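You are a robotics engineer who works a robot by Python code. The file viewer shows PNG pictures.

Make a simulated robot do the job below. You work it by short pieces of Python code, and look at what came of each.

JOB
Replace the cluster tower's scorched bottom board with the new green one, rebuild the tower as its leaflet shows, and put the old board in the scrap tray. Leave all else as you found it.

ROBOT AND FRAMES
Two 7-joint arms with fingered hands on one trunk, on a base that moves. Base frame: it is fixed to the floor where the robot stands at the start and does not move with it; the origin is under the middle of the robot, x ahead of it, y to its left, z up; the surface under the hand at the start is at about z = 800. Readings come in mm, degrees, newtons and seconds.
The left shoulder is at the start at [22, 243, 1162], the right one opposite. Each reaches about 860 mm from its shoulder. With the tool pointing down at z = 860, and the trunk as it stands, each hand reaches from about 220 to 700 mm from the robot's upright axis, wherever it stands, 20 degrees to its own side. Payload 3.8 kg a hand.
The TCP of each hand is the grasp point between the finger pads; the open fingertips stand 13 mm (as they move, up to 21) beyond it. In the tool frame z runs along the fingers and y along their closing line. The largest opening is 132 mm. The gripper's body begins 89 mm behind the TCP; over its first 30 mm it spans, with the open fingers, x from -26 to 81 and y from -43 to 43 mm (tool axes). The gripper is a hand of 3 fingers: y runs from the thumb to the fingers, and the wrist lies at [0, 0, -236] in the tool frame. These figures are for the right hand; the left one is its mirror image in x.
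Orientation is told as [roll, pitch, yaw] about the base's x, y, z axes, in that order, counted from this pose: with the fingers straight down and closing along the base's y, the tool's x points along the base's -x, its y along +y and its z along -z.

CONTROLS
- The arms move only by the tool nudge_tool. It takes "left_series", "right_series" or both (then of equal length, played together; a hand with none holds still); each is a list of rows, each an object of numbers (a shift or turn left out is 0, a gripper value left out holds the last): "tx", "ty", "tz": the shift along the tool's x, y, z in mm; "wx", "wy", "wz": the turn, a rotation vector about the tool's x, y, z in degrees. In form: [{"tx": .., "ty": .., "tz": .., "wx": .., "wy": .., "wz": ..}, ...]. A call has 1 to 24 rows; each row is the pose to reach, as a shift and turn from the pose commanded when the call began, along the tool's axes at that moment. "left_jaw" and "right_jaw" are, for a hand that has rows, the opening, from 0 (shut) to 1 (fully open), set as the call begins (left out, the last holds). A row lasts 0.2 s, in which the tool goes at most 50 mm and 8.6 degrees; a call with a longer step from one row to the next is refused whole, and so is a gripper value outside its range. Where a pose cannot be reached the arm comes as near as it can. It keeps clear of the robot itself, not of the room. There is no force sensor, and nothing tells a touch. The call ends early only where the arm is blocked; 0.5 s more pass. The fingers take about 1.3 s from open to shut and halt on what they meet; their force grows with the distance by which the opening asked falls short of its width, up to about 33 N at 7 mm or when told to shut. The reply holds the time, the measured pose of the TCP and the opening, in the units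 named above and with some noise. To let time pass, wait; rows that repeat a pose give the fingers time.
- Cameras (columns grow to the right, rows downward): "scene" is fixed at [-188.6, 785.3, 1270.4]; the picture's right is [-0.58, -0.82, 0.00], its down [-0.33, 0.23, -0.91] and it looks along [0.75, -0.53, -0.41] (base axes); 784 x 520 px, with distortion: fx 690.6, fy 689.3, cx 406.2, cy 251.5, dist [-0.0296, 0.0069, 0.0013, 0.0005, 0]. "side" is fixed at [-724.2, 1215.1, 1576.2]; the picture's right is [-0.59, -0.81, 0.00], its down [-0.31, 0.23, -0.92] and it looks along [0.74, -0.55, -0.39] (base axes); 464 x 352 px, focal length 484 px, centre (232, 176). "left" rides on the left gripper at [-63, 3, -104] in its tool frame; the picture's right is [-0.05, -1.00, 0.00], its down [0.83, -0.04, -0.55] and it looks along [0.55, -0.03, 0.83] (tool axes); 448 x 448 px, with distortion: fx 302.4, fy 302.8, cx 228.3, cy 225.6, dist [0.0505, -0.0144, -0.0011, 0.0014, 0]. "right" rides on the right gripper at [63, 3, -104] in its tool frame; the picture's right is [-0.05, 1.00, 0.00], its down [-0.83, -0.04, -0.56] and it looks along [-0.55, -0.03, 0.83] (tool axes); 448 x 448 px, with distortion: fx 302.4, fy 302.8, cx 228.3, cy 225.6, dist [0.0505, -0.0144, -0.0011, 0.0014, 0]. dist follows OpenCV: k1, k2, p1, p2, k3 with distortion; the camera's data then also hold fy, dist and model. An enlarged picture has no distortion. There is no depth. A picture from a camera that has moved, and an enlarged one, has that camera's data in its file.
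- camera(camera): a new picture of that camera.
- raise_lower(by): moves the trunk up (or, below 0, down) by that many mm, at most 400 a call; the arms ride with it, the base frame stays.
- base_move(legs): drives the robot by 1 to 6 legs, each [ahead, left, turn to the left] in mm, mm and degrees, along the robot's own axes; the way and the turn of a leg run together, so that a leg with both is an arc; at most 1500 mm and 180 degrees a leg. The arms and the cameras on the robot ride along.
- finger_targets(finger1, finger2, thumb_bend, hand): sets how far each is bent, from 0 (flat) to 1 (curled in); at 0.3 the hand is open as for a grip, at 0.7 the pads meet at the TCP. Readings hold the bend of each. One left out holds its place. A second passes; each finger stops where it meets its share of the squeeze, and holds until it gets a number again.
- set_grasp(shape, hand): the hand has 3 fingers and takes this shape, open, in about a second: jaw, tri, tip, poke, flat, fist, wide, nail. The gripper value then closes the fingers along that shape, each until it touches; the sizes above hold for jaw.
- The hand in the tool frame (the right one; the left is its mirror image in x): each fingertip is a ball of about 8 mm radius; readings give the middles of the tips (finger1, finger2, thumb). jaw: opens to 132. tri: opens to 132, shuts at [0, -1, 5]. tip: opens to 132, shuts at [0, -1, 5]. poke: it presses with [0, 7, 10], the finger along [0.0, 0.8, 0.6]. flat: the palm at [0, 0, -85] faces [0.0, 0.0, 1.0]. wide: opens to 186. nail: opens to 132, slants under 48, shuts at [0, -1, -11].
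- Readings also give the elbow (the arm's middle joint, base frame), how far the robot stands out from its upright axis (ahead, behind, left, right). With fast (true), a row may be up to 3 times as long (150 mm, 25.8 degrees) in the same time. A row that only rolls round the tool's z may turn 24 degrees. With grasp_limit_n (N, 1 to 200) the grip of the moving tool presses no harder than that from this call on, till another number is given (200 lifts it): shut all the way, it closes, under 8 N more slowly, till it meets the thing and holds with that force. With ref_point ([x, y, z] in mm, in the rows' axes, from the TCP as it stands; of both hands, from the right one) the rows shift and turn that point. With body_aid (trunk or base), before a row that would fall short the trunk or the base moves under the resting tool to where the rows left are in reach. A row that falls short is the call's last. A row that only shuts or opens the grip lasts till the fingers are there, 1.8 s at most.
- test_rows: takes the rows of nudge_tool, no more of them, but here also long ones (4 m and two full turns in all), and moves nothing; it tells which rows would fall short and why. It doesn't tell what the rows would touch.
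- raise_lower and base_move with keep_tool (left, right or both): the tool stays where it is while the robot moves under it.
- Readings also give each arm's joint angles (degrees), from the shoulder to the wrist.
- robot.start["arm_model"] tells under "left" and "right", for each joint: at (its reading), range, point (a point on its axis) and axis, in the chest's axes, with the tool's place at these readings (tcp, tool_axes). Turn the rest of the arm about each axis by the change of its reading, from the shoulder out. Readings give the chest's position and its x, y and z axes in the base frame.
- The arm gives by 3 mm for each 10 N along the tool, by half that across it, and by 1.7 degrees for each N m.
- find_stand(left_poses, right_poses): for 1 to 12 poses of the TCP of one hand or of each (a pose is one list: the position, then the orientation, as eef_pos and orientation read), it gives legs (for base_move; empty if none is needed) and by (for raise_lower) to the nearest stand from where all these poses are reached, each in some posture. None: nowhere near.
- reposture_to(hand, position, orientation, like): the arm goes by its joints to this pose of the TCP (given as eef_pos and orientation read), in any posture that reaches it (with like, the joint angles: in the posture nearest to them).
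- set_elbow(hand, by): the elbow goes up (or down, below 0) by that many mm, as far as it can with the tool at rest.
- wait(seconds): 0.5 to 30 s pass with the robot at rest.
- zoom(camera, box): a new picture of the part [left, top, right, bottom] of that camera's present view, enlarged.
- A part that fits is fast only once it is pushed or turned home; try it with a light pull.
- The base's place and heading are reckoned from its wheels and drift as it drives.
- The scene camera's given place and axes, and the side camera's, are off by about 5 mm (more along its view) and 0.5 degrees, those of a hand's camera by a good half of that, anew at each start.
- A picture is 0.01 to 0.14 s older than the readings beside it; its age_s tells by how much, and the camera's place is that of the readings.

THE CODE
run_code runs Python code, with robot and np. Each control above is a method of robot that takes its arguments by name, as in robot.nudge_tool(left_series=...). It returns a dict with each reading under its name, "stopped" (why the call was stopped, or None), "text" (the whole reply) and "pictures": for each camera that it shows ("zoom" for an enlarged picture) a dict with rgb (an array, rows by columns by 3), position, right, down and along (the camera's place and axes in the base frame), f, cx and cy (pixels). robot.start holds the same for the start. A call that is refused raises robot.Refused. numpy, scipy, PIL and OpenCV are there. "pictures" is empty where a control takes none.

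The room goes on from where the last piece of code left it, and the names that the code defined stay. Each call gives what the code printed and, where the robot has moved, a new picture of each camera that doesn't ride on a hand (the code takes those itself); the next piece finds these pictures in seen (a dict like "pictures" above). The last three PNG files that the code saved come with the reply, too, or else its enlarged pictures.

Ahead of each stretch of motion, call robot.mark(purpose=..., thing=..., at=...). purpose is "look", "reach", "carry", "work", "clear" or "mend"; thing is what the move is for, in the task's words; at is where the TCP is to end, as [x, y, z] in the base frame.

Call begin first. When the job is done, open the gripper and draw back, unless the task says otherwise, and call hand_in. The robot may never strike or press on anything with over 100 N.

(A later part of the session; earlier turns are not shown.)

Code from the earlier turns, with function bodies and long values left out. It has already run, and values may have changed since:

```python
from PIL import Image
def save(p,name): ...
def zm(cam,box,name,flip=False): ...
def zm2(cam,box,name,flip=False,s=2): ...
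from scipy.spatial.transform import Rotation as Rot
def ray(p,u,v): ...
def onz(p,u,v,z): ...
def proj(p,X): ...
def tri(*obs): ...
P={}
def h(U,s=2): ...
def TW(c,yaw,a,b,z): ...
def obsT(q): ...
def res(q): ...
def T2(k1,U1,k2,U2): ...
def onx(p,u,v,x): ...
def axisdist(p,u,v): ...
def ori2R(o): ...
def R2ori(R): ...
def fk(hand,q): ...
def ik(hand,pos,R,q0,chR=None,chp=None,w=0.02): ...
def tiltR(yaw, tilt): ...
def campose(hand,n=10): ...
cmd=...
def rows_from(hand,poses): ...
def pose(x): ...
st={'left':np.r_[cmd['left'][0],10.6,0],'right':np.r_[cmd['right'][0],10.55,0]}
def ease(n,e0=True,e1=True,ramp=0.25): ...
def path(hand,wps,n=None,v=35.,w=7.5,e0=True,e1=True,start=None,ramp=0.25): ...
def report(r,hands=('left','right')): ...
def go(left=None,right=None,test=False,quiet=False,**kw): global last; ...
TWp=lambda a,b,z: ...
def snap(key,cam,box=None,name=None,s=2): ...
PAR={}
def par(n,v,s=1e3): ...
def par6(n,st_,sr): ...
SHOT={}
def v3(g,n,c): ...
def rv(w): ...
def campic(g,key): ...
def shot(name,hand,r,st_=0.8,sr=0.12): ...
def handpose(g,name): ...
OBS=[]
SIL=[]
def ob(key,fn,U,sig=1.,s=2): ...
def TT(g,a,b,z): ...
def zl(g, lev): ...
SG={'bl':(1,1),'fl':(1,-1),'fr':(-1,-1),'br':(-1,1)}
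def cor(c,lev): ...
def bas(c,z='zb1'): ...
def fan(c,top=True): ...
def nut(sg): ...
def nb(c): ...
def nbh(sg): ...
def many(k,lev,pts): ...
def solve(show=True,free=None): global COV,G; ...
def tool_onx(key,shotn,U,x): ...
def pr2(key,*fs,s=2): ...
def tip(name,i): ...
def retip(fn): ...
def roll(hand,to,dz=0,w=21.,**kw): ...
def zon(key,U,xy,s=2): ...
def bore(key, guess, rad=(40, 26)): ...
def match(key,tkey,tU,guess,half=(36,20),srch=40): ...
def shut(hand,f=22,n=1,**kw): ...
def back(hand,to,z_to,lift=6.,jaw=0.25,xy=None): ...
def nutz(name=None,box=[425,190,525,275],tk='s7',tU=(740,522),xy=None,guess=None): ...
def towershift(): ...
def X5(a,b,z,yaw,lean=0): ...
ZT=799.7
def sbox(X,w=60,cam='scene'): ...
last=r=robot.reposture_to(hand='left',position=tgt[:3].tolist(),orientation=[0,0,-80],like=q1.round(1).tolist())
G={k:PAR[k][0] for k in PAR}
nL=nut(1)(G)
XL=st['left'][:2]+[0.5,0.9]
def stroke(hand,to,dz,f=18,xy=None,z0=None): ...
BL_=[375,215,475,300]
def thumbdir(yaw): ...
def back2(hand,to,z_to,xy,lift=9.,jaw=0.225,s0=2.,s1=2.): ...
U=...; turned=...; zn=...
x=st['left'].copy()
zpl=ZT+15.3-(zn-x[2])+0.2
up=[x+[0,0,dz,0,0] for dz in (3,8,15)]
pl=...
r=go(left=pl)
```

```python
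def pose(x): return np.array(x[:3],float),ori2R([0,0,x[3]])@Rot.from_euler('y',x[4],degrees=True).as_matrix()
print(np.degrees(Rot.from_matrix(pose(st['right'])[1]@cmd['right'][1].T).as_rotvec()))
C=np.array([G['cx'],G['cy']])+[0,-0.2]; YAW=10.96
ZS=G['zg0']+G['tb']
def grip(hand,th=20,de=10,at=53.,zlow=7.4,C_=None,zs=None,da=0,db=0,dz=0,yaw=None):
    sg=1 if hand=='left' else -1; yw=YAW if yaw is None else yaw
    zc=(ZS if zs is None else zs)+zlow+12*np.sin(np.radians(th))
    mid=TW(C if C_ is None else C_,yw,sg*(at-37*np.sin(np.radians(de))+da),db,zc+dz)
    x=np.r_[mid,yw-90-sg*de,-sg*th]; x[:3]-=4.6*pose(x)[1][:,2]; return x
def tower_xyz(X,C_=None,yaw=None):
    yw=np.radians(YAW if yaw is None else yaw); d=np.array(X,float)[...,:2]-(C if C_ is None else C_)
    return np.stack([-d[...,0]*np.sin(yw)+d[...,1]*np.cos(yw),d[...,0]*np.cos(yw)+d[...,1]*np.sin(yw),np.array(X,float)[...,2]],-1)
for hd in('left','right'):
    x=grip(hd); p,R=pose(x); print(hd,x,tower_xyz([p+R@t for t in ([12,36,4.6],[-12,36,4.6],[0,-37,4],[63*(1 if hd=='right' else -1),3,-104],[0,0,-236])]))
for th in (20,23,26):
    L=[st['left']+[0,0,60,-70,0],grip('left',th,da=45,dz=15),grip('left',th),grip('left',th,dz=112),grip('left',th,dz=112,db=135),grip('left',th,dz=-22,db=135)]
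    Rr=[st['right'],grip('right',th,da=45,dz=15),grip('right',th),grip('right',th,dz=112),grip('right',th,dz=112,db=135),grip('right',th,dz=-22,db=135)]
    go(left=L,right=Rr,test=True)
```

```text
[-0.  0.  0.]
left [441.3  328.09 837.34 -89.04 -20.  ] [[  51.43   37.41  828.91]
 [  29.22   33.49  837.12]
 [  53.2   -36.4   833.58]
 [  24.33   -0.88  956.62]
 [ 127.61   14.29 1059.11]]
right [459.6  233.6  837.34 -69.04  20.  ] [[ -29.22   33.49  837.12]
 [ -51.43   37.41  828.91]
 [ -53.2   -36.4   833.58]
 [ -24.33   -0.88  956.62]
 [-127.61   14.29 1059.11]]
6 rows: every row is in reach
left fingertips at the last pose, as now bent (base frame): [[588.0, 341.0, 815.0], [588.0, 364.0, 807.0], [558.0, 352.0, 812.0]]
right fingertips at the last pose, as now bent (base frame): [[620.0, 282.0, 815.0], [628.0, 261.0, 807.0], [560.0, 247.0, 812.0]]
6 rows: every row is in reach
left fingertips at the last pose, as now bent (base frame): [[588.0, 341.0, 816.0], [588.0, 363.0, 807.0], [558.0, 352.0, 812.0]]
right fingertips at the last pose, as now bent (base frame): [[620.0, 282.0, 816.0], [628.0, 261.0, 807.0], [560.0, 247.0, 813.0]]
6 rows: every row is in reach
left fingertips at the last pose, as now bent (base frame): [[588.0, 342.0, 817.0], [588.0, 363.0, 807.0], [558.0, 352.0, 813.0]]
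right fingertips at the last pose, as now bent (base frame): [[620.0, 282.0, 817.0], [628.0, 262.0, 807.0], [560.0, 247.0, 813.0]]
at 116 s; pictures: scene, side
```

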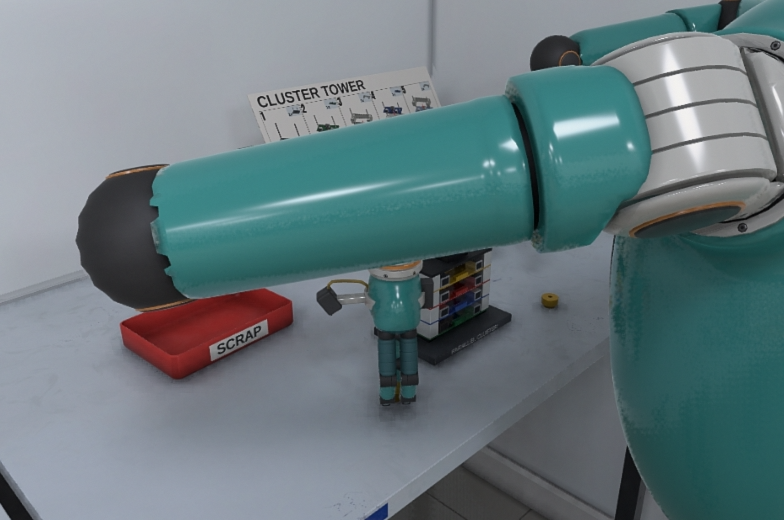

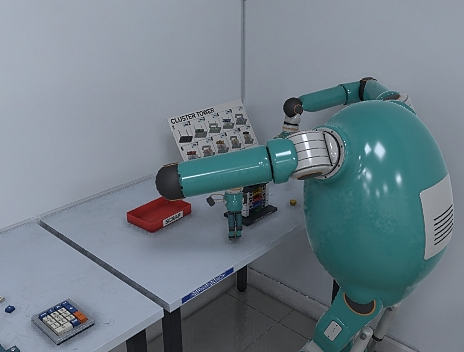

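```python
x=st['left'].copy(); NUTL=x.copy()
gl,gr=grip('left',da=42,dz=12),grip('right',da=42,dz=12)
robot.mark(purpose='reach',thing='stack of boards and spacers',at=grip('left')[:3].tolist())
pl=np.vstack([[x,x],path('left',[x+[0,0,24,-10,0],X5(150,-25,868,-10,-8),gl],start=x,w=7.7,v=25,ramp=0.12)])
print(len(pl))
pr=np.vstack([[st['right']]*10,path('right',[gr],n=len(pl)-10)])
r=go(left=pl,right=pr,left_jaw=0.57,right_jaw=0.57); print(r['left_elbow'],r['right_elbow'])
snap('r20','right',None,'r.png'); snap('l20','left',None,'l.png'); snap('s20','scene',[360,225,540,371],'z1.png');
```

```text
22
left cmd [433.3 369.3 849.3 -89.  -20. ] err [ 1.2 -0.2  0.2] [-0.1 -0.2  0.1] w 74.7 q [78, 61, -76, 112, -89, 61, -124] tips [[-11.5, 44.5, 4.5], [11.9, 45.0, 4.6], [0.0, -47.5, 3.7]]
right cmd [467.6 192.4 849.3 -69.   20. ] err [-0.4 -1.4  1.4] [-0.2  0.1 -0.2] w 74.9 q [76, 56, -72, 111, 88, -66, 58] tips [[11.0, 45.1, 5.5], [-12.7, 45.0, 5.0], [-0.6, -47.2, 5.1]]
t 122.5 stopped None
[254.9, 683.8, 1134.6] [425.0, -170.7, 1118.9]
at 123 s; pictures: scene, side, r.png, l.png, z1.png
```

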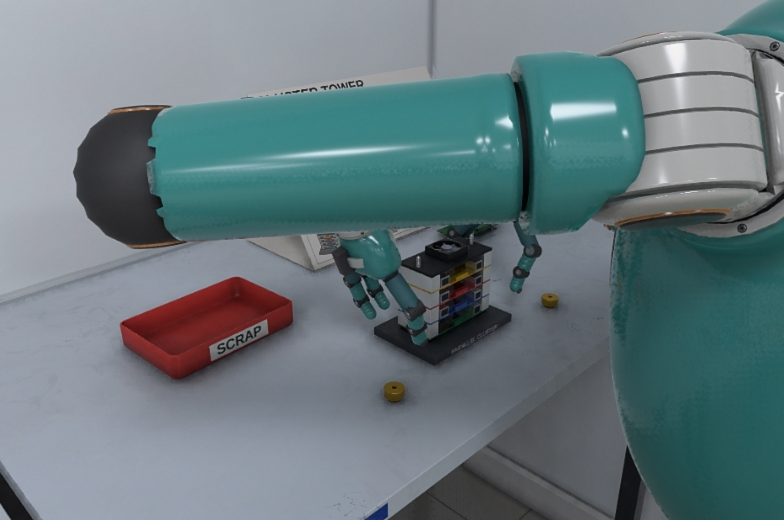

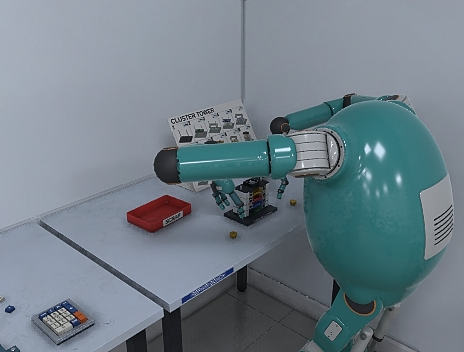

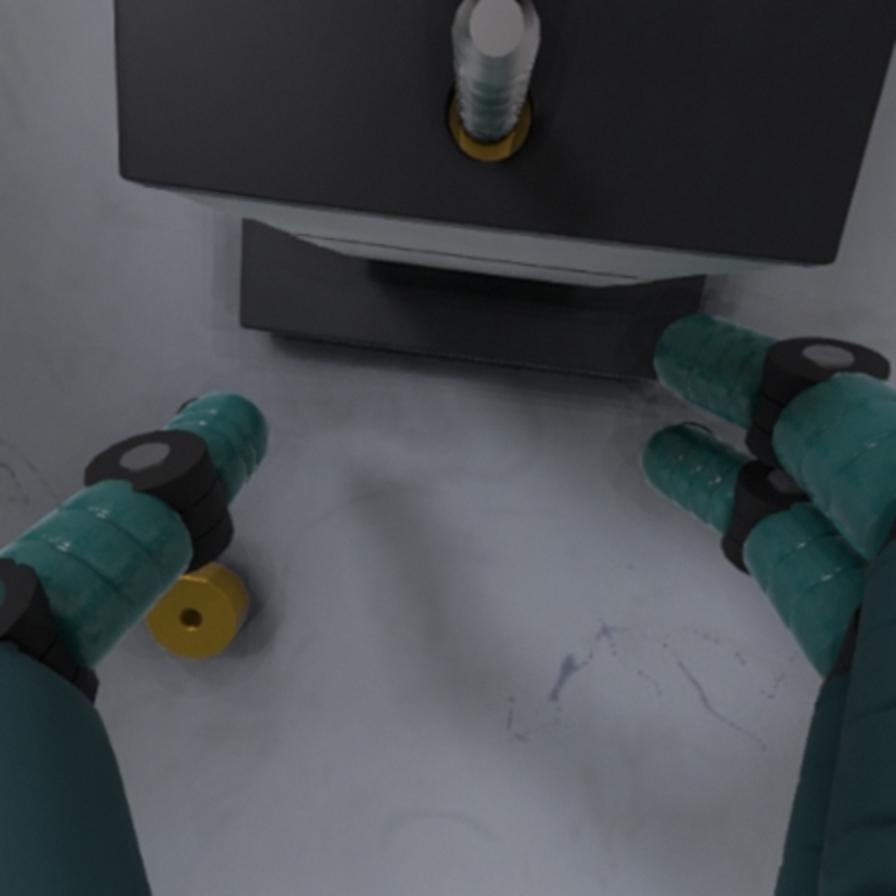

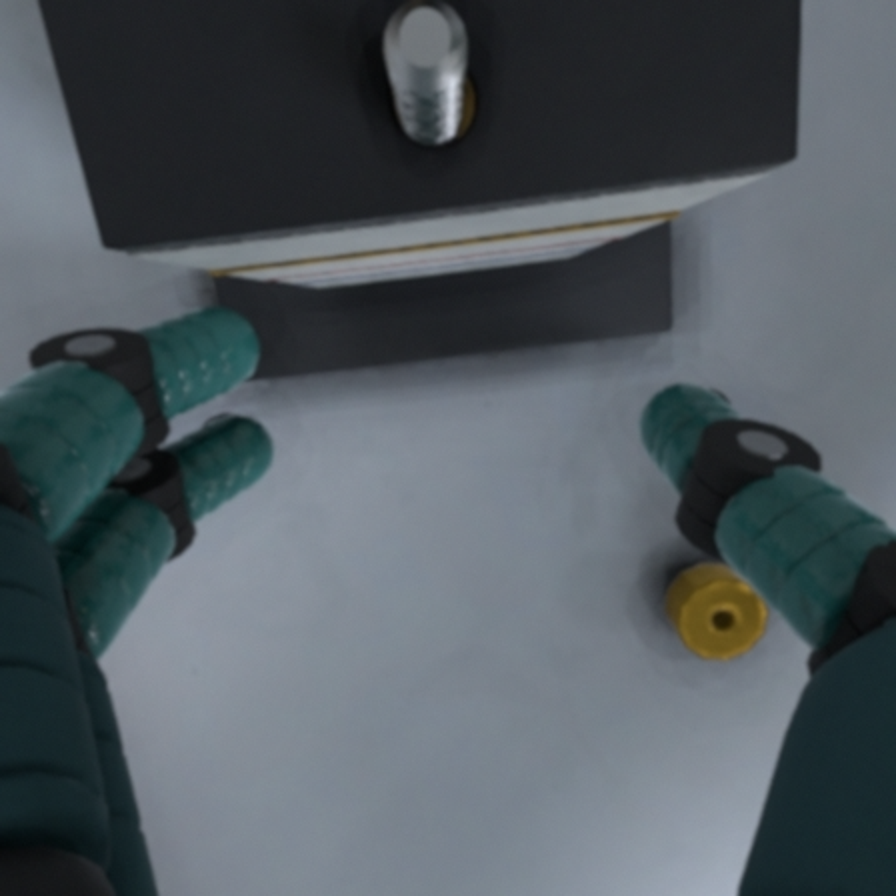

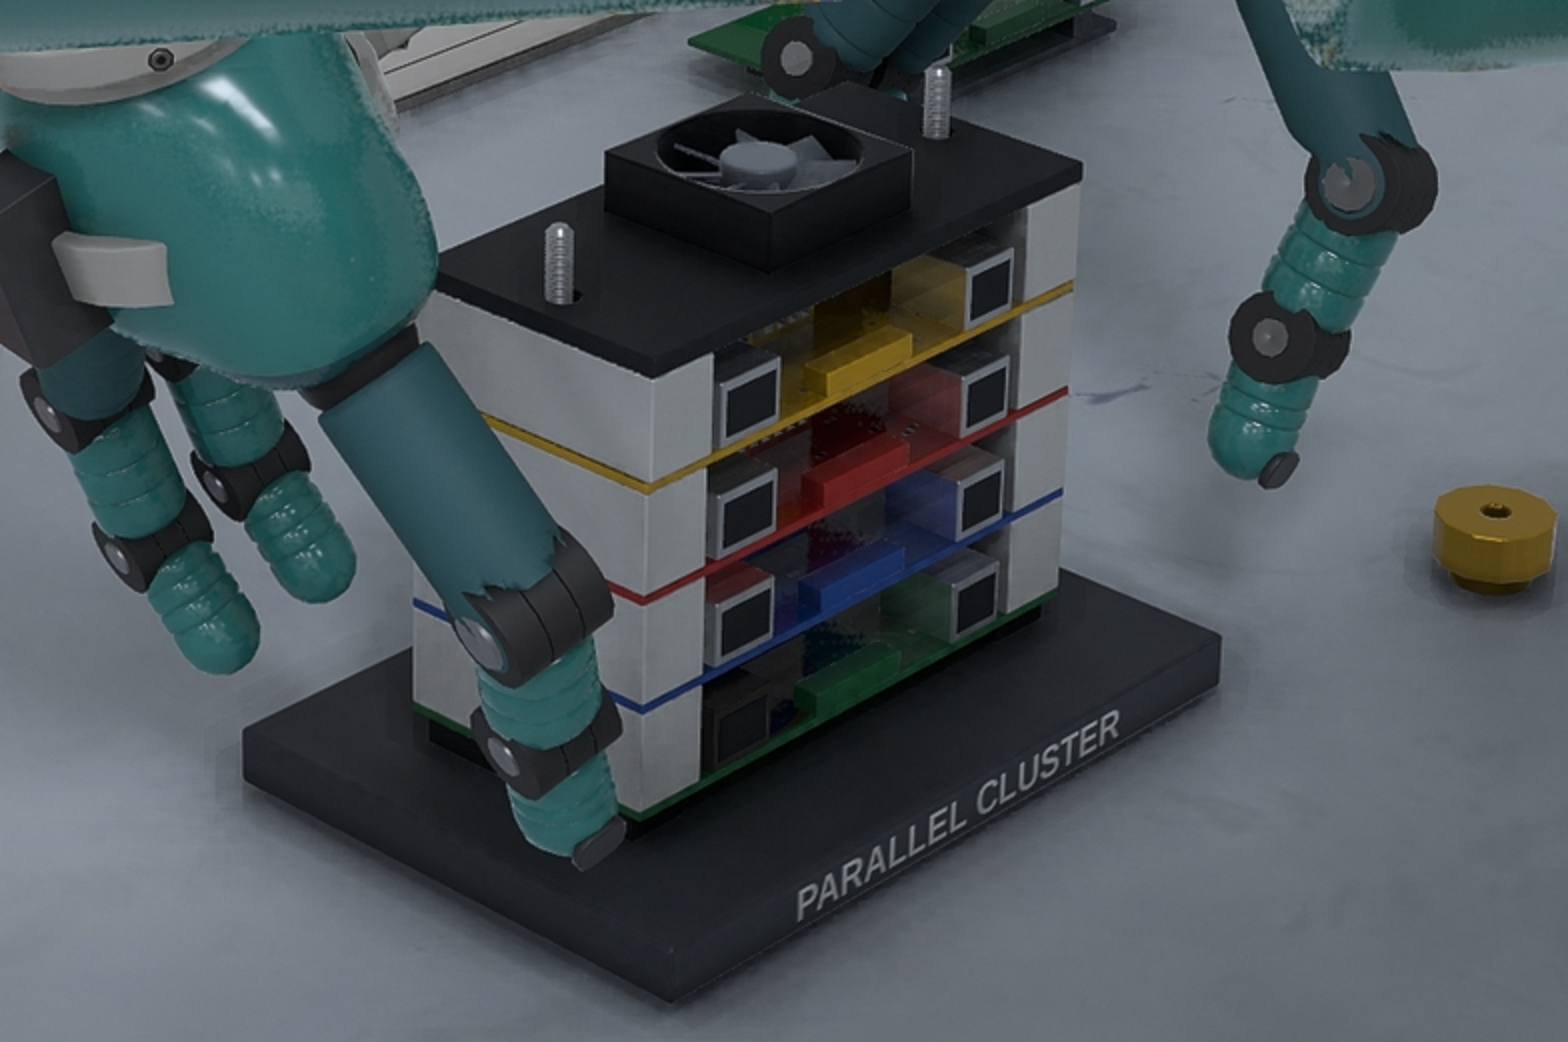

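```python
for n in('e2a','e2b'): par(n,0.,0.6)
par('e2y',0.,0.3); par('zr',924.3,2)
for n in('lida','lidb'): par(n,0.,1)
par('lidy',0.,0.6)
def T2_(g,a,b,z): return TW(TT(g,g['e2a'],g['e2b'],0)[:2],g['yaw']+g['e2y'],a,b,z)
def rod(sg): return lambda g:T2_(g,sg*g['hs']/2,0,g['zr'])
def bas2(c,z='zb1'): return lambda g:T2_(g,SG[c][0]*g['BL']/2,SG[c][1]*g['BW']/2,g[z])
def cor2(c,lev): return lambda g:T2_(g,SG[c][0]*g['L']/2,SG[c][1]*g['W']/2,zl(g,lev))
def lid2(c): return lambda g:TW(T2_(g,g['lida'],g['lidb'],0)[:2],g['yaw']+g['e2y']+g['lidy'],SG[c][0]*g['L']/2,SG[c][1]*g['W']/2,zl(g,'lid1'))
shot('R20','right',last); shot('L20','left',last); SHOT.update(r20=('right','R20'),l20=('left','L20'),s20=('scene',None))
ob('r20',rod(-1),(497,27),1.2);ob('r20',lid2('fr'),(120,178),2);ob('r20',lid2('br'),(835,265),2);ob('r20',bas2('fr'),(240,326),1)
ob('l20',rod(1),(425,37),1.2);ob('l20',lid2('bl'),(103,248),2);ob('l20',lid2('fl'),(797,160),2);ob('l20',bas2('fl'),(672,328),1)
ob('s20',rod(1),(560,226));ob('s20',rod(-1),(937,66));ob('s20',bas2('bl'),(244,730),1.5);ob('s20',bas2('fr'),(1221,634),1.5);ob('s20',bas2('fl','zb0'),(673,1001),1.5)
ob('s20',cor2('fl','0t'),(639,812));ob('s20',cor2('bl','0t'),(414,703));ob('s20',cor2('fr','0t'),(1058,590));ob('s20',lid2('fl'),(655,360));ob('s20',lid2('fr'),(1083,162))
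ob('s20',tip('L20',1),(218,632),2);ob('s20',tip('L20',0),(314,561),2);ob('s20',tip('L20',2),(562,805),3);ob('s20',tip('R20',2),(1253,437),2)
for U in [(653,357),(668,326),(700,314),(665,385)]: SIL.append(('r20',tip('R20',0),h(U),'rf'))
for U in [(643,460),(655,433),(683,423),(653,487)]: SIL.append(('r20',tip('R20',1),h(U),'rf'))
for U in [(225,393),(257,407),(269,437),(257,468)]: SIL.append(('r20',tip('R20',2),h(U),'rt'))
for U in [(260,350),(247,320),(215,308),(248,379)]: SIL.append(('l20',tip('L20',0),h(U),'rf'))
for U in [(272,452),(262,427),(235,416),(260,480)]: SIL.append(('l20',tip('L20',1),h(U),'rf'))
for U in [(685,384),(653,397),(641,427),(652,456)]: SIL.append(('l20',tip('L20',2),h(U),'rt'))
solve()
for hd,sn in(('left','L20'),('right','R20')):
    p,R=handpose(G,sn); print(hd,'off',p-st[hd][:3],np.degrees(Rot.from_matrix(R@cmd[hd][1].T).as_rotvec()),[(R.T@(tip(sn,i)(G)-p)).round(1) for i in range(3)])
for n,U,x in [('thumb dist',(503,757),11.5),('thumb mid',(482,645),13),('thumb base',(365,375),0),('f2 dist',(115,556),22),('f2 mid',(45,410),23)]: print(n,tool_onx('s20','L20',U,x))
for n,U,x in [('R thumb dist',(1270,338),11.5),('R thumb mid',(1346,186),13),('R f1 mid',(796,58),23)]: print(n,tool_onx('s20','R20',U,x))
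```

```text
rms 0.57 sil [-0.4  0.2 -0.   0.5  1.  -1.2  0.   0.7  2.1  2.1  0.9  0.1 -0.1 -0.8  0.4  0.4 -0.2 -0.   0.2  1.1  1.2 -0.5  0.5  0.3 -0.  -1.8  0.3 -2.  -3.5
  1.3  0.3 -0.6 -1.4  0.5 -1.2 -0.  -0.   0.8  0.  -0.3 -0.2  0.1  0.1 -0.7  0.1  0.8  1.6 -0.4 -0.1 -0.4  0.2  1.  -0.5  0.8  0.7 -0.6 -0.5  0.9
  1.2 -0.6 -0.8  0.   0.  -0.4  0.2 -0.2 -0.9 -0.  -0.9  0.3  0.9  0.1 -0.7  0.1  0.1  1.1 -0.  -0.8 -2.7  1.2 -0.4 -0.2 -0.7  0.9 -1.4 -0.  -0.
  0.8]
 out 47 s_nb [589.5 656.5] [-2.34  0.72]
{'cx': (450.04, 0.34), 'cy': (281.0, 0.31), 'yaw': (10.92, 0.11), 'L': (119.93, 0.26), 'W': (57.39, 0.14), 'BL': (159.01, 0.46), 'BW': (108.87, 0.37), 'zb1': (813.19, 0.5), 'zb0': (802.32, 0.54), 'zg0': (819.81, 0.45), 'tb': (1.69, 0.11), 'pitch': (21.94, 0.06), 'tl': (3.66, 0.13), 'hs': (104.35, 0.27), 'znut': (926.52, 0.36), 'F': (39.98, 0.18), 'zf': (923.43, 0.38), 'nx': (703.76, 0.84), 'ny': (23.36, 0.89), 'nyaw': (10.87, 0.14), 'nz': (812.74, 0.67), 'rf': (7.58, 0.1), 'rt': (8.73, 0.13), 'e2a': (0.22, 0.22), 'e2b': (-0.39, 0.2), 'e2y': (-0.18, 0.13), 'zr': (925.05, 0.42), 'lida': (-0.65, 0.16), 'lidb': (-0.15, 0.17), 'lidy': (0.34, 0.14)}
scene [ -4.83   2.31 -11.67] [ 0.44 -0.23 -0.25]
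right [-0.39 -2.55  5.83] [-0.1  -0.06  0.3 ]
left [-0.79 -0.01  3.16] [-0.17  0.25 -0.13]
R0 [ 1.8   5.37 -0.06] [ 0.05 -0.05  0.2 ]
R1 [-0.27 -0.33 -0.2 ] [-0.   -0.01  0.08]
R2 [ 0.17  0.22 -0.36] [ 0.02  0.06 -0.07]
L2 [ 0.2  -0.22  0.45] [-0.    0.01  0.01]
R3 [-0.2  -0.18  0.57] [-0.03 -0.01 -0.02]
R4 [ 0.07 -0.4  -0.66] [-0.01 -0.02 -0.  ]
L3 [-0.07 -0.35  1.21] [-0.03  0.05  0.01]
L4 [-0.49  0.51 -0.37] [-0.   -0.02  0.  ]
R20 [ 0.25 -0.07 -0.3 ] [ 0.   -0.01  0.  ]
L20 [ 0.13  0.19 -0.66] [0.02 0.03 0.02]
left off [ 1.31 -0.03 -0.5 ] [-0.08 -0.16  0.13] [array([-12. ,  44.4,   2.9]), array([12. , 44.9,  3.6]), array([  0. , -47. ,   2.7])]
right off [-0.14 -1.43  1.06] [-0.16  0.13 -0.19] [array([12. , 45.1,  5. ]), array([-12. ,  45.8,   5.4]), array([ -0. , -46.4,   4.5])]
thumb dist [ 11.5  -53.76 -20.67]
thumb mid [ 13.   -64.88 -53.24]
thumb base [  0.   -30.44 -84.61]
f2 dist [ 22.    51.5  -19.31]
f2 mid [ 23.    52.45 -54.45]
R thumb dist [ 11.5  -50.27 -16.67]
R thumb mid [ 13.   -59.44 -48.83]
R f1 mid [ 23.    57.06 -48.62]
at 123 s; pictures: none, as the robot has not moved
```

```python
C=T2_(G,0,0,0)[:2]; YAW=G['yaw']+G['e2y']; ZS=G['zg0']+G['tb']; print(C,YAW,ZS)
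OFF={'left':np.array([1.2,-0.1,0.5]),'right':np.array([-0.1,-1.4,0.6])}
def gc(hand,**kw):
    x=grip(hand,**kw); x[:3]-=OFF[hand]; return x
pl=path('left',[gc('left',da=15,dz=2),gc('left')],n=7); pr=path('right',[gc('right',da=15,dz=2),gc('right')],n=7)
r=go(left=pl,right=pr); print(r['left_elbow'],r['right_elbow'])
snap('r21','right',None,'r.png'); snap('l21','left',None,'l.png'); snap('s21','scene',[360,225,540,371],'z1.png');
```

```text
[449.62 281.14] 10.737700193336583 821.4963784943436
left cmd [439.7 328.6 836.8 -89.3 -20. ] err [1.1 1.2 1.3] [-0.1 -0.1 -0. ] w 74.7 q [79, 54, -77, 110, -93, 61, -120] tips [[-11.5, 44.5, 4.5], [11.9, 45.0, 4.6], [0.0, -47.5, 3.7]]
right cmd [459.  235.3 836.7 -69.3  20. ] err [ 0.2 -0.1 -0.2] [-0.2  0.2  0.1] w 74.9 q [78, 48, -74, 107, 85, -65, 62] tips [[11.0, 45.1, 5.5], [-12.7, 45.0, 5.0], [-0.6, -47.2, 5.1]]
t 124.2 stopped None
[280.8, 655.2, 1123.9] [440.6, -129.6, 1102.9]
at 124 s; pictures: scene, side, r.png, l.png, z1.png
```

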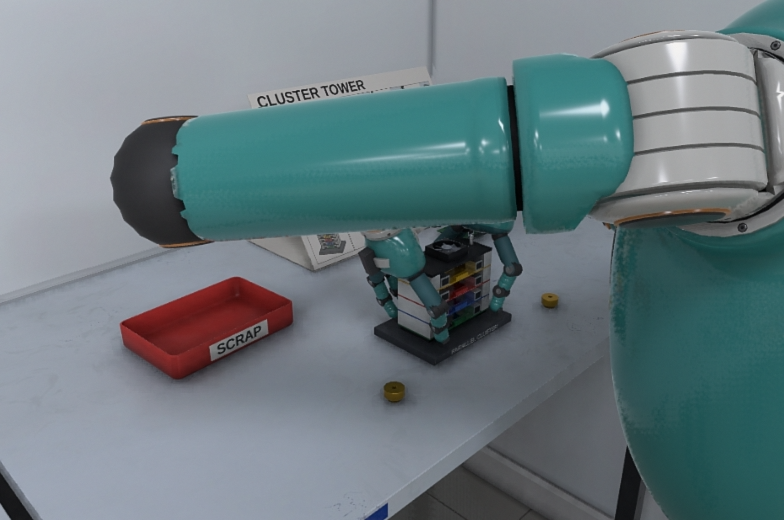

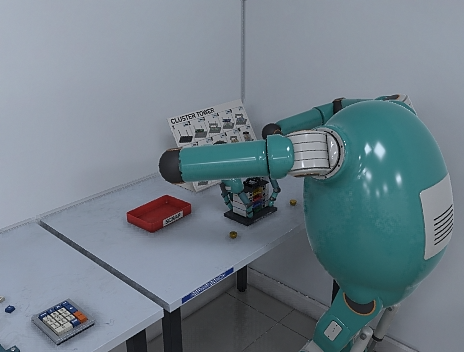

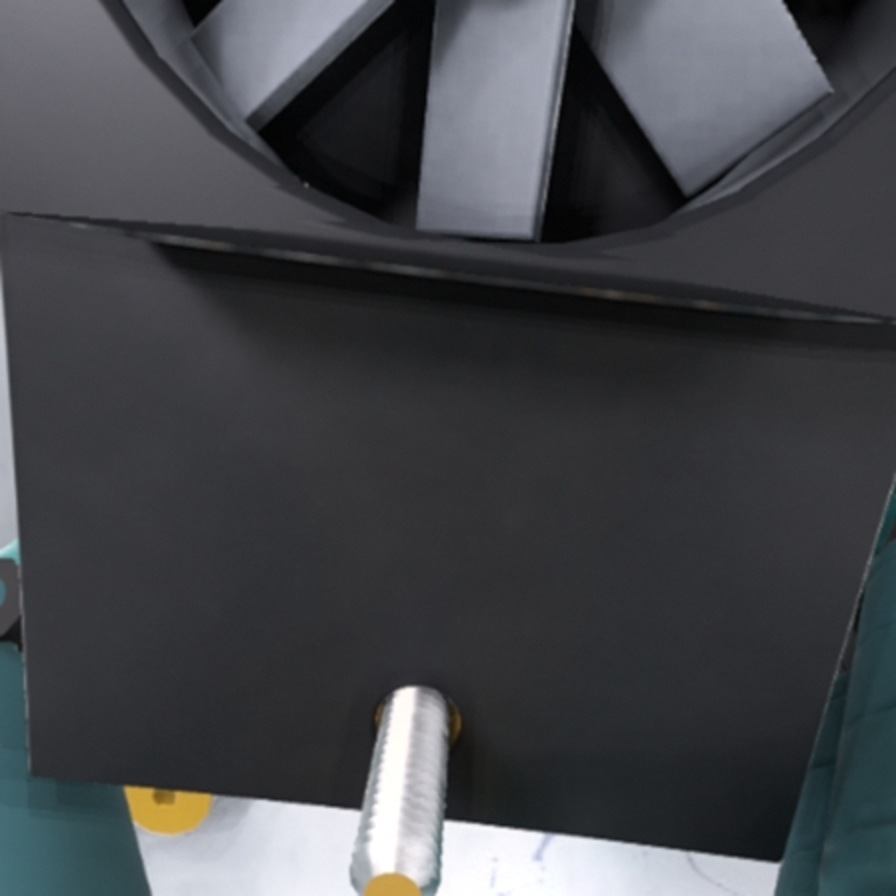

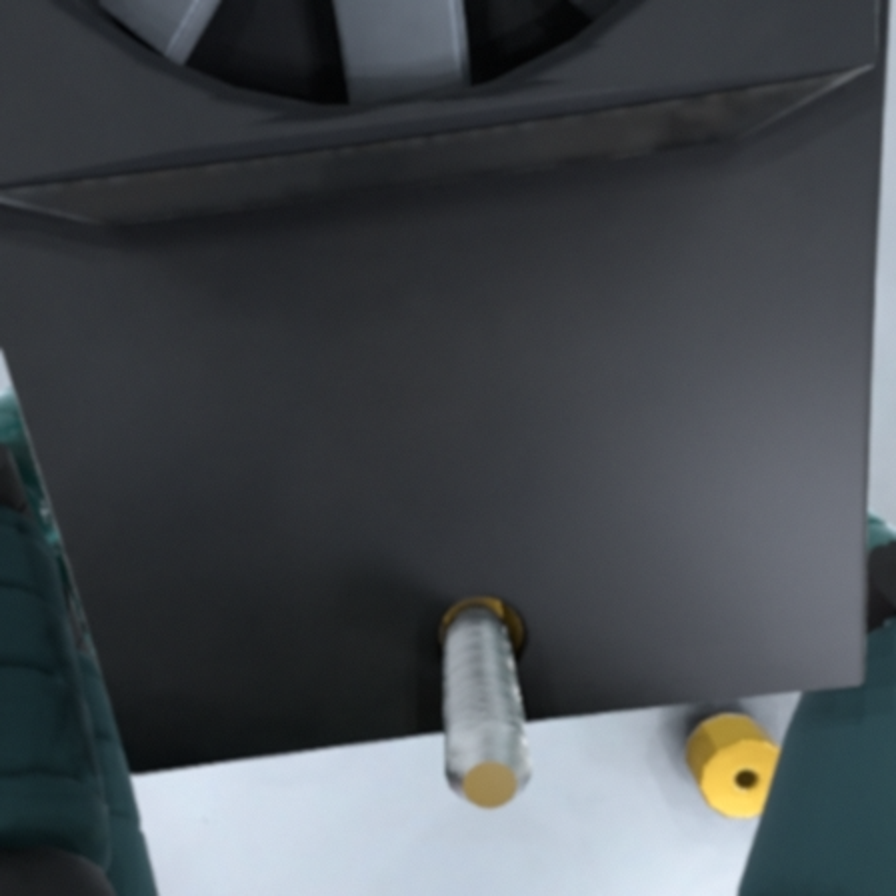

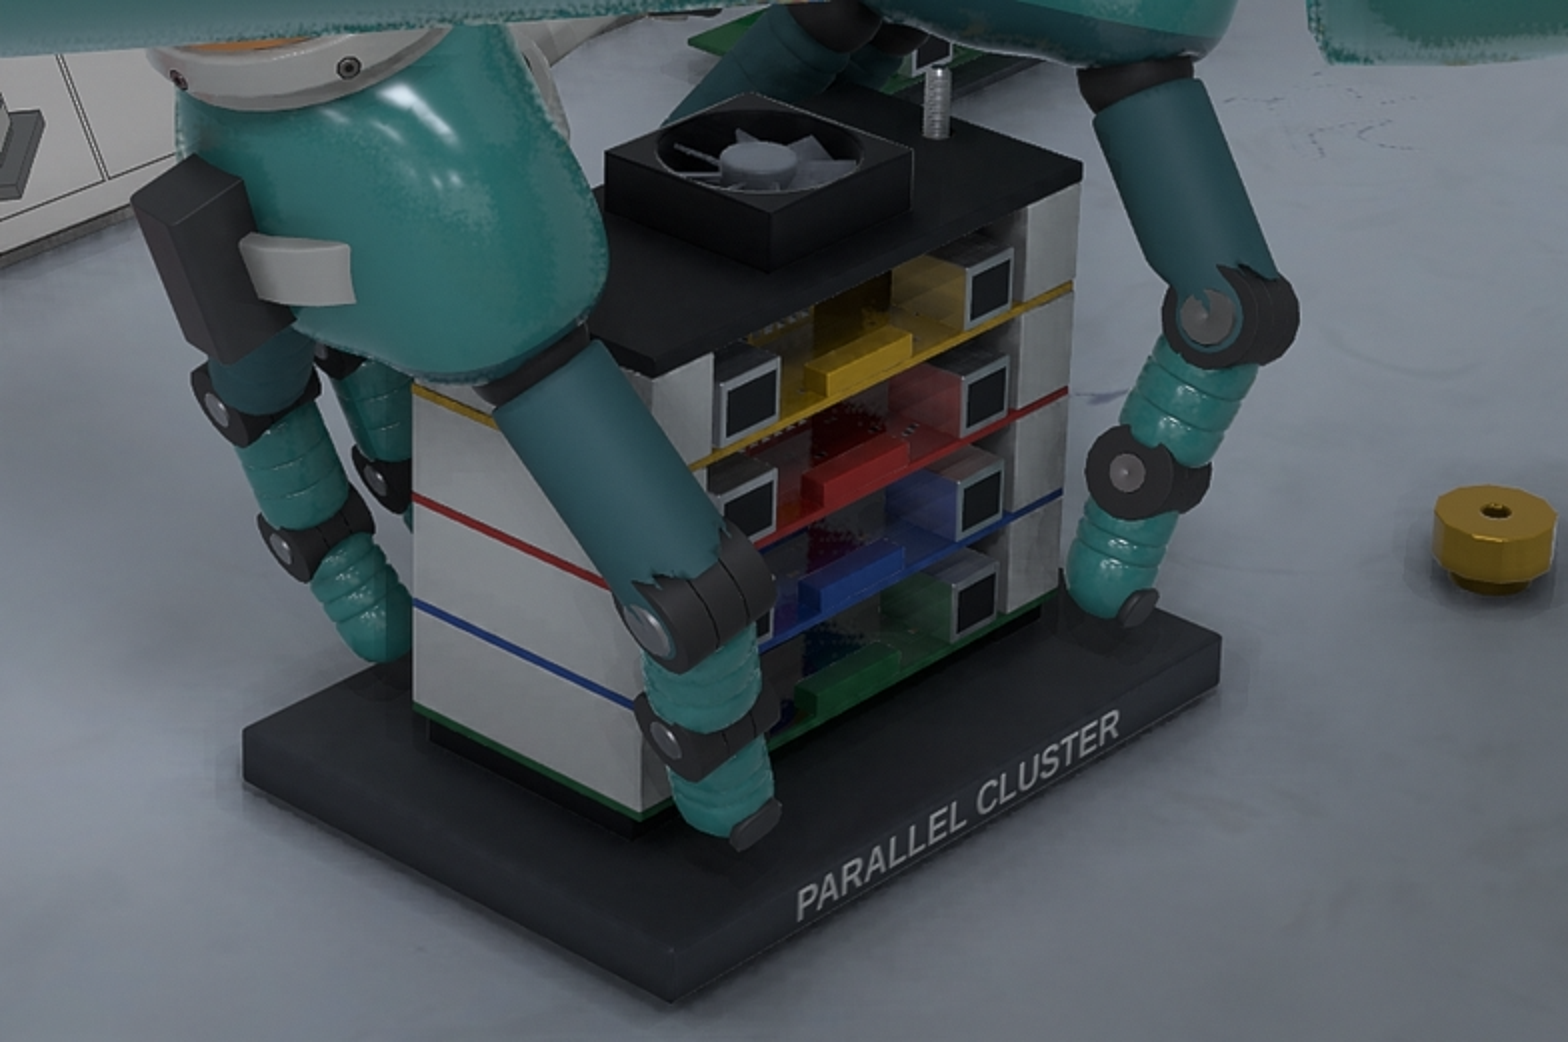

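```python
shot('R21','right',last); shot('L21','left',last); SHOT.update(r21=('right','R21'),l21=('left','L21'),s21=('scene',None))
def lidp(a,b,z): return lambda g:TW(T2_(g,g['lida'],g['lidb'],0)[:2],g['yaw']+g['e2y']+g['lidy'],a(g),b(g),z(g))
def fan2(c): return lidp(lambda g:SG[c][0]*g['F']/2,lambda g:SG[c][1]*g['F']/2,lambda g:g['zf'])
ob('r21',lid2('fr'),(31,776),2);ob('r21',lid2('br'),(780,863),2);ob('r21',rod(-1),(391,897),3);ob('r21',fan2('fr'),(3,214),4)
ob('l21',lid2('fl'),(865,686),2);ob('l21',rod(1),(490,785),1.5);ob('l21',fan2('fl'),(875,67),3)
ob('s21',tip('L21',1),(381,620),2);ob('s21',tip('L21',2),(724,785),3);ob('s21',tip('R21',2),(1112,573),2)
# the fingers have not moved since the last shot: same tips
for hd in 'LR':
    for i in range(3):
        for j in (1,2):
            k=f'{hd}21tip{i}{j}'; tip(f'{hd}21',i); PAR[k]=[G[f'{hd}20tip{i}{j}'],G[f'{hd}20tip{i}{j}'],0.15]
solve(show=True,free=lambda k: not k.startswith(('R0','R1_','R2_','R2t','R3','R4','L2_','L2t','L3','L4')))
for hd,sn in(('left','L21'),('right','R21')):
    p,R=handpose(G,sn); print(hd,'off',p-st[hd][:3],np.degrees(Rot.from_matrix(R@cmd[hd][1].T).as_rotvec())); print(tower_xyz([tip(sn,i)(G) for i in range(3)],T2_(G,0,0,0)[:2])-[0,0,G['zg0']+G['tb']])
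```

```text
rms 0.58 sil [-0.3  0.3  0.   0.6  1.  -1.1  0.1  0.8  2.1  2.1  1.   0.2 -0.  -0.7  0.5  0.4 -0.2 -0.   0.2  1.1  1.2 -0.5  0.4  0.3 -0.  -1.9  0.4 -1.9 -3.5
  1.3  0.3 -0.6 -1.3  0.5 -1.2 -0.  -0.   0.8 -0.1 -0.4 -0.3  0.1  0.1 -0.8 -0.   0.7  1.6 -0.4 -0.2 -0.4  0.2  1.  -0.6  0.8  0.7 -0.6 -0.6  0.9
  1.2 -0.7 -0.7  0.  -0.  -0.4  0.2 -0.2 -0.9 -0.  -0.8  0.3  0.9  0.1 -0.7  0.1  0.1  1.1 -0.  -0.8 -2.6  1.2 -0.4 -0.2 -0.7  0.9 -1.4 -0.  -0.
  0.8]
 out 47 s_nb [589.5 656.5] [-2.35  0.63]
{'cx': (450.06, 0.08), 'cy': (281.0, 0.07), 'yaw': (10.92, 0.05), 'L': (119.92, 0.11), 'W': (57.39, 0.09), 'BL': (158.99, 0.35), 'BW': (108.88, 0.31), 'zb1': (813.18, 0.31), 'zb0': (802.33, 0.35), 'zg0': (819.82, 0.22), 'tb': (1.69, 0.11), 'pitch': (21.94, 0.04), 'tl': (3.68, 0.13), 'hs': (104.3, 0.15), 'znut': (926.53, 0.16), 'F': (39.96, 0.15), 'zf': (923.37, 0.2), 'nx': (703.76, 0.21), 'ny': (23.38, 0.21), 'nyaw': (10.87, 0.1), 'nz': (812.76, 0.39), 'rf': (7.58, 0.07), 'rt': (8.75, 0.09), 'e2a': (0.1, 0.2), 'e2b': (-0.33, 0.18), 'e2y': (-0.2, 0.12), 'zr': (924.92, 0.23), 'lida': (-0.62, 0.14), 'lidb': (-0.13, 0.14), 'lidy': (0.35, 0.12)}
scene [ -4.81   2.3  -11.59] [ 0.44 -0.23 -0.25]
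right [-0.39 -2.57  5.88] [-0.1  -0.06  0.3 ]
left [-0.86  0.02  3.13] [-0.16  0.27 -0.13]
R0 [ 1.8   5.37 -0.06] [ 0.05 -0.05  0.2 ]
R1 [-0.27 -0.33 -0.2 ] [-0.   -0.01  0.08]
R2 [ 0.17  0.22 -0.36] [ 0.02  0.06 -0.07]
L2 [ 0.2  -0.22  0.45] [-0.    0.01  0.01]
R3 [-0.2  -0.18  0.57] [-0.03 -0.01 -0.02]
R4 [ 0.07 -0.4  -0.66] [-0.01 -0.02 -0.  ]
L3 [-0.07 -0.35  1.21] [-0.03  0.05  0.01]
L4 [-0.49  0.51 -0.37] [-0.   -0.02  0.  ]
R20 [ 0.34 -0.18 -0.28] [ 0.01 -0.   -0.  ]
L20 [ 0.19  0.11 -0.67] [0.02 0.02 0.02]
R21 [-0.97  0.33 -0.24] [-0.02  0.    0.04]
L21 [ 0.02  0.33 -0.73] [-0.02  0.02 -0.  ]
left off [1.1  1.55 0.55] [-0.12 -0.07 -0.01]
[[ 30.12  41.96  17.35]
 [ 51.95  46.35   8.35]
 [ 57.14 -46.07  13.23]]
right off [-0.72  0.22 -0.46] [-0.21  0.23  0.11]
[[-25.59  41.97  13.9 ]
 [-47.55  46.57   5.33]
 [-52.96 -46.06  10.84]]
at 124 s; pictures: none, as the robot has not moved
```

```python
ea=np.array([-np.sin(np.radians(YAW)),np.cos(np.radians(YAW)),0,0,0]); eb=np.array([np.cos(np.radians(YAW)),np.sin(np.radians(YAW)),0,0,0]); ez=np.array([0,0,1.,0,0])
xl=st['left']-1.8*ea-1.3*ez; xr=st['right']-1.6*ea+1.8*ez
r=go(left=[xl],right=[xr],left_jaw=0.51,right_jaw=0.51)
snap('r22','right',None); snap('l22','left',None); snap('s22','scene',[360,225,540,371]);
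for k,U in (('r',(31,776)),('r',(780,863)),('l',(865,686)),('l',(490,785))): print(k,U,match(k+'22',k+'21',U,U,half=(14,14),srch=15 if U[0]<40 or U[0]>860 else 18) if 40<U[0]<860 and U[1]<860 else '')
for U in((370,640),(724,800),(1100,590)): print(U,match('s22','s21',U,U,half=(30,25),srch=40))
Image.fromarray(np.hstack([P['r22']['rgb'],P['l22']['rgb']])).resize((1792,896),Image.BICUBIC).save('z2.png')
Image.fromarray(P['s22']['rgb']).resize((1568,1042),Image.BICUBIC).save('z1.png')
```

```text
left cmd [440.1 326.8 835.5 -89.3 -20. ] err [1.  1.9 0.4] [-0.1 -0.2 -0.1] w 61.4 q [79, 54, -77, 110, -93, 61, -120] tips [[-11.4, 38.8, 5.5], [12.0, 39.4, 5.0], [-0.3, -39.3, 4.6]]
right cmd [459.2 233.7 838.5 -69.3  20. ] err [ 0.1 -2.4  1.4] [-0.2  0.1  0. ] w 61.8 q [78, 49, -74, 107, 85, -65, 62] tips [[11.0, 40.3, 5.3], [-11.5, 39.3, 5.2], [-0.2, -38.9, 4.2]]
t 124.9 stopped None
r (31, 776) 
r (780, 863) 
l (865, 686) 
l (490, 785) (array([495, 803]), 0.68)
(370, 640) (array([381, 640]), 0.76)
(724, 800) (array([717, 791]), 0.77)
(1100, 590) (array([1084,  574]), 0.94)
at 125 s; pictures: scene, side, z2.png, z1.png
```

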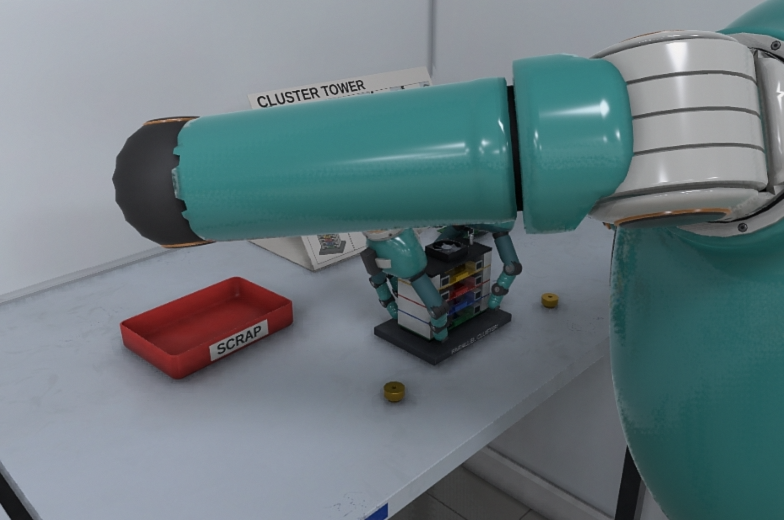

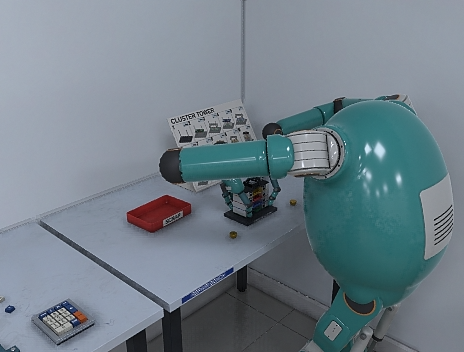

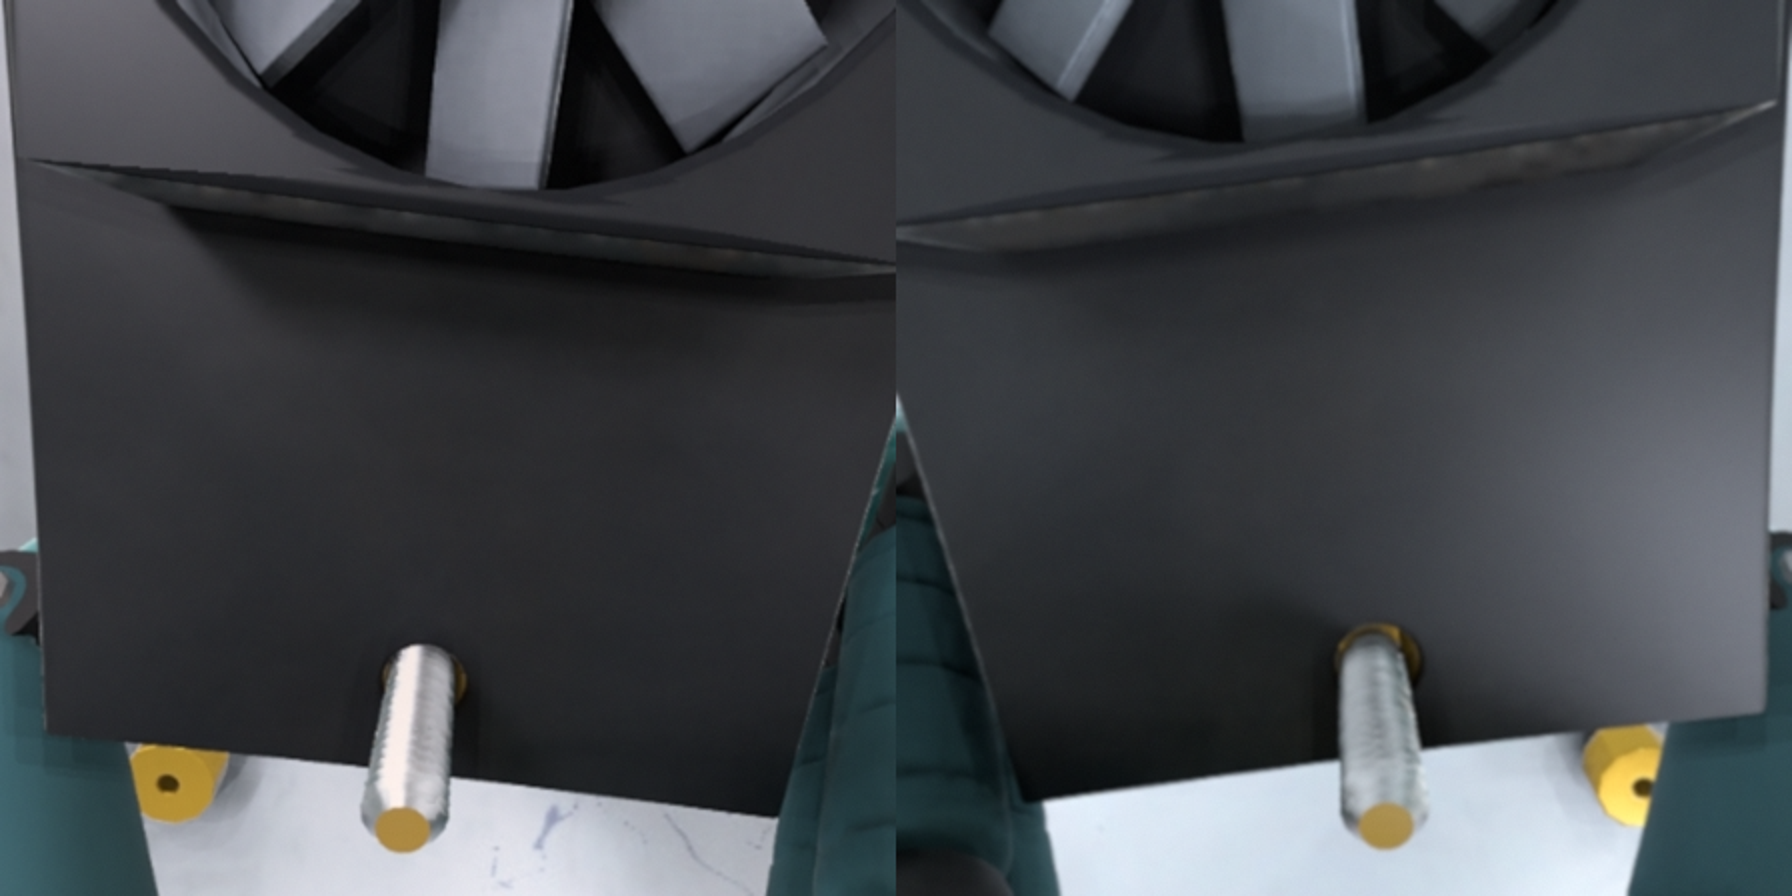

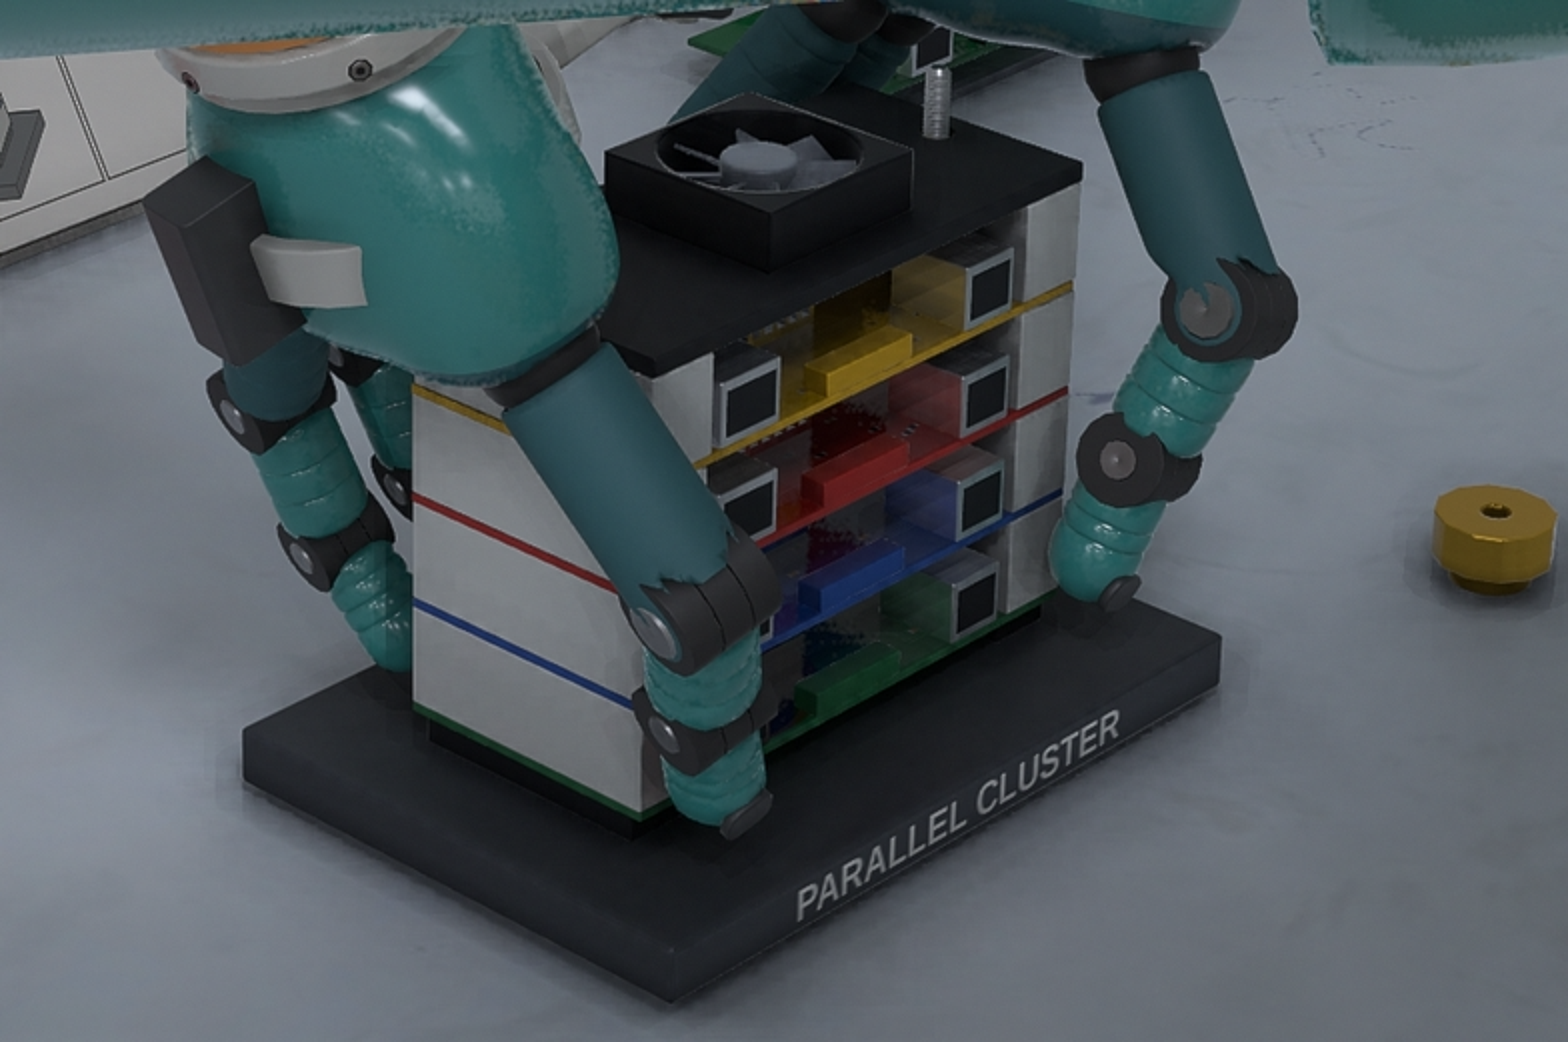

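```python
shot('R22','right',last); shot('L22','left',last); SHOT.update(r22=('right','R22'),l22=('left','L22'),s22=('scene',None))
n0=len(OBS)
ob('r22',lid2('fr'),(47,735),2);ob('r22',lid2('br'),(776,818),2);ob('r22',rod(-1),(403,829),1.5);ob('r22',fan2('fr'),(20,158),4)
ob('l22',lid2('fl'),(1766-896,712),2);ob('l22',rod(1),(1386-896,826),1.5);ob('l22',fan2('fl'),(1778-896,103),3)
ob('s22',tip('L22',1),(398,628),3);ob('s22',tip('L22',2),(715,775),3);ob('s22',tip('R22',2),(1094,556),2)
for hd in 'LR':
    for i in range(3): tip(f'{hd}22',i)
def local(free,n0,s0=None):
    global OBS,SIL
    O,S=OBS,SIL; OBS=O[n0:]; SIL=[] if s0 is None else S[s0:]
    try: solve(show=False,free=free)
    finally:
        rr=[(k,(proj(campic(G,k),fn(G))[0]-u)*2) for k,fn,u,s in OBS]; OBS,SIL=O,S
    print('res',[(k,np.round(e,1).tolist()) for k,e in rr])
local(lambda k:k.startswith(('R22','L22')),n0)
for hd,sn in(('left','L22'),('right','R22')):
    p,R=handpose(G,sn); print(hd,'off',p-st[hd][:3],np.degrees(Rot.from_matrix(R@cmd[hd][1].T).as_rotvec())); print(tower_xyz([tip(sn,i)(G) for i in range(3)],T2_(G,0,0,0)[:2])-[0,0,G['zg0']+G['tb']])
```

```text
res [('r22', [-0.0, -2.5]), ('r22', [1.9, -1.3]), ('r22', [-0.2, 1.9]), ('r22', [-2.4, -3.0]), ('l22', [-0.8, -0.2]), ('l22', [2.4, -0.9]), ('l22', [-0.5, 1.5]), ('s22', [7.6, 10.1]), ('s22', [-1.7, 2.4]), ('s22', [-2.9, -7.1])]
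left off [-0.63  1.59 -0.06] [-0.08 -0.3  -0.06]
[[ 28.72  34.62  13.11]
 [ 51.06  39.68   5.82]
 [ 53.78 -40.24   9.5 ]]
right off [-0.94 -1.87  1.85] [-0.15  0.12  0.03]
[[-30.    36.68  17.85]
 [-52.43  39.61   9.78]
 [-55.12 -39.85  14.34]]
at 125 s; pictures: none, as the robot has not moved
```

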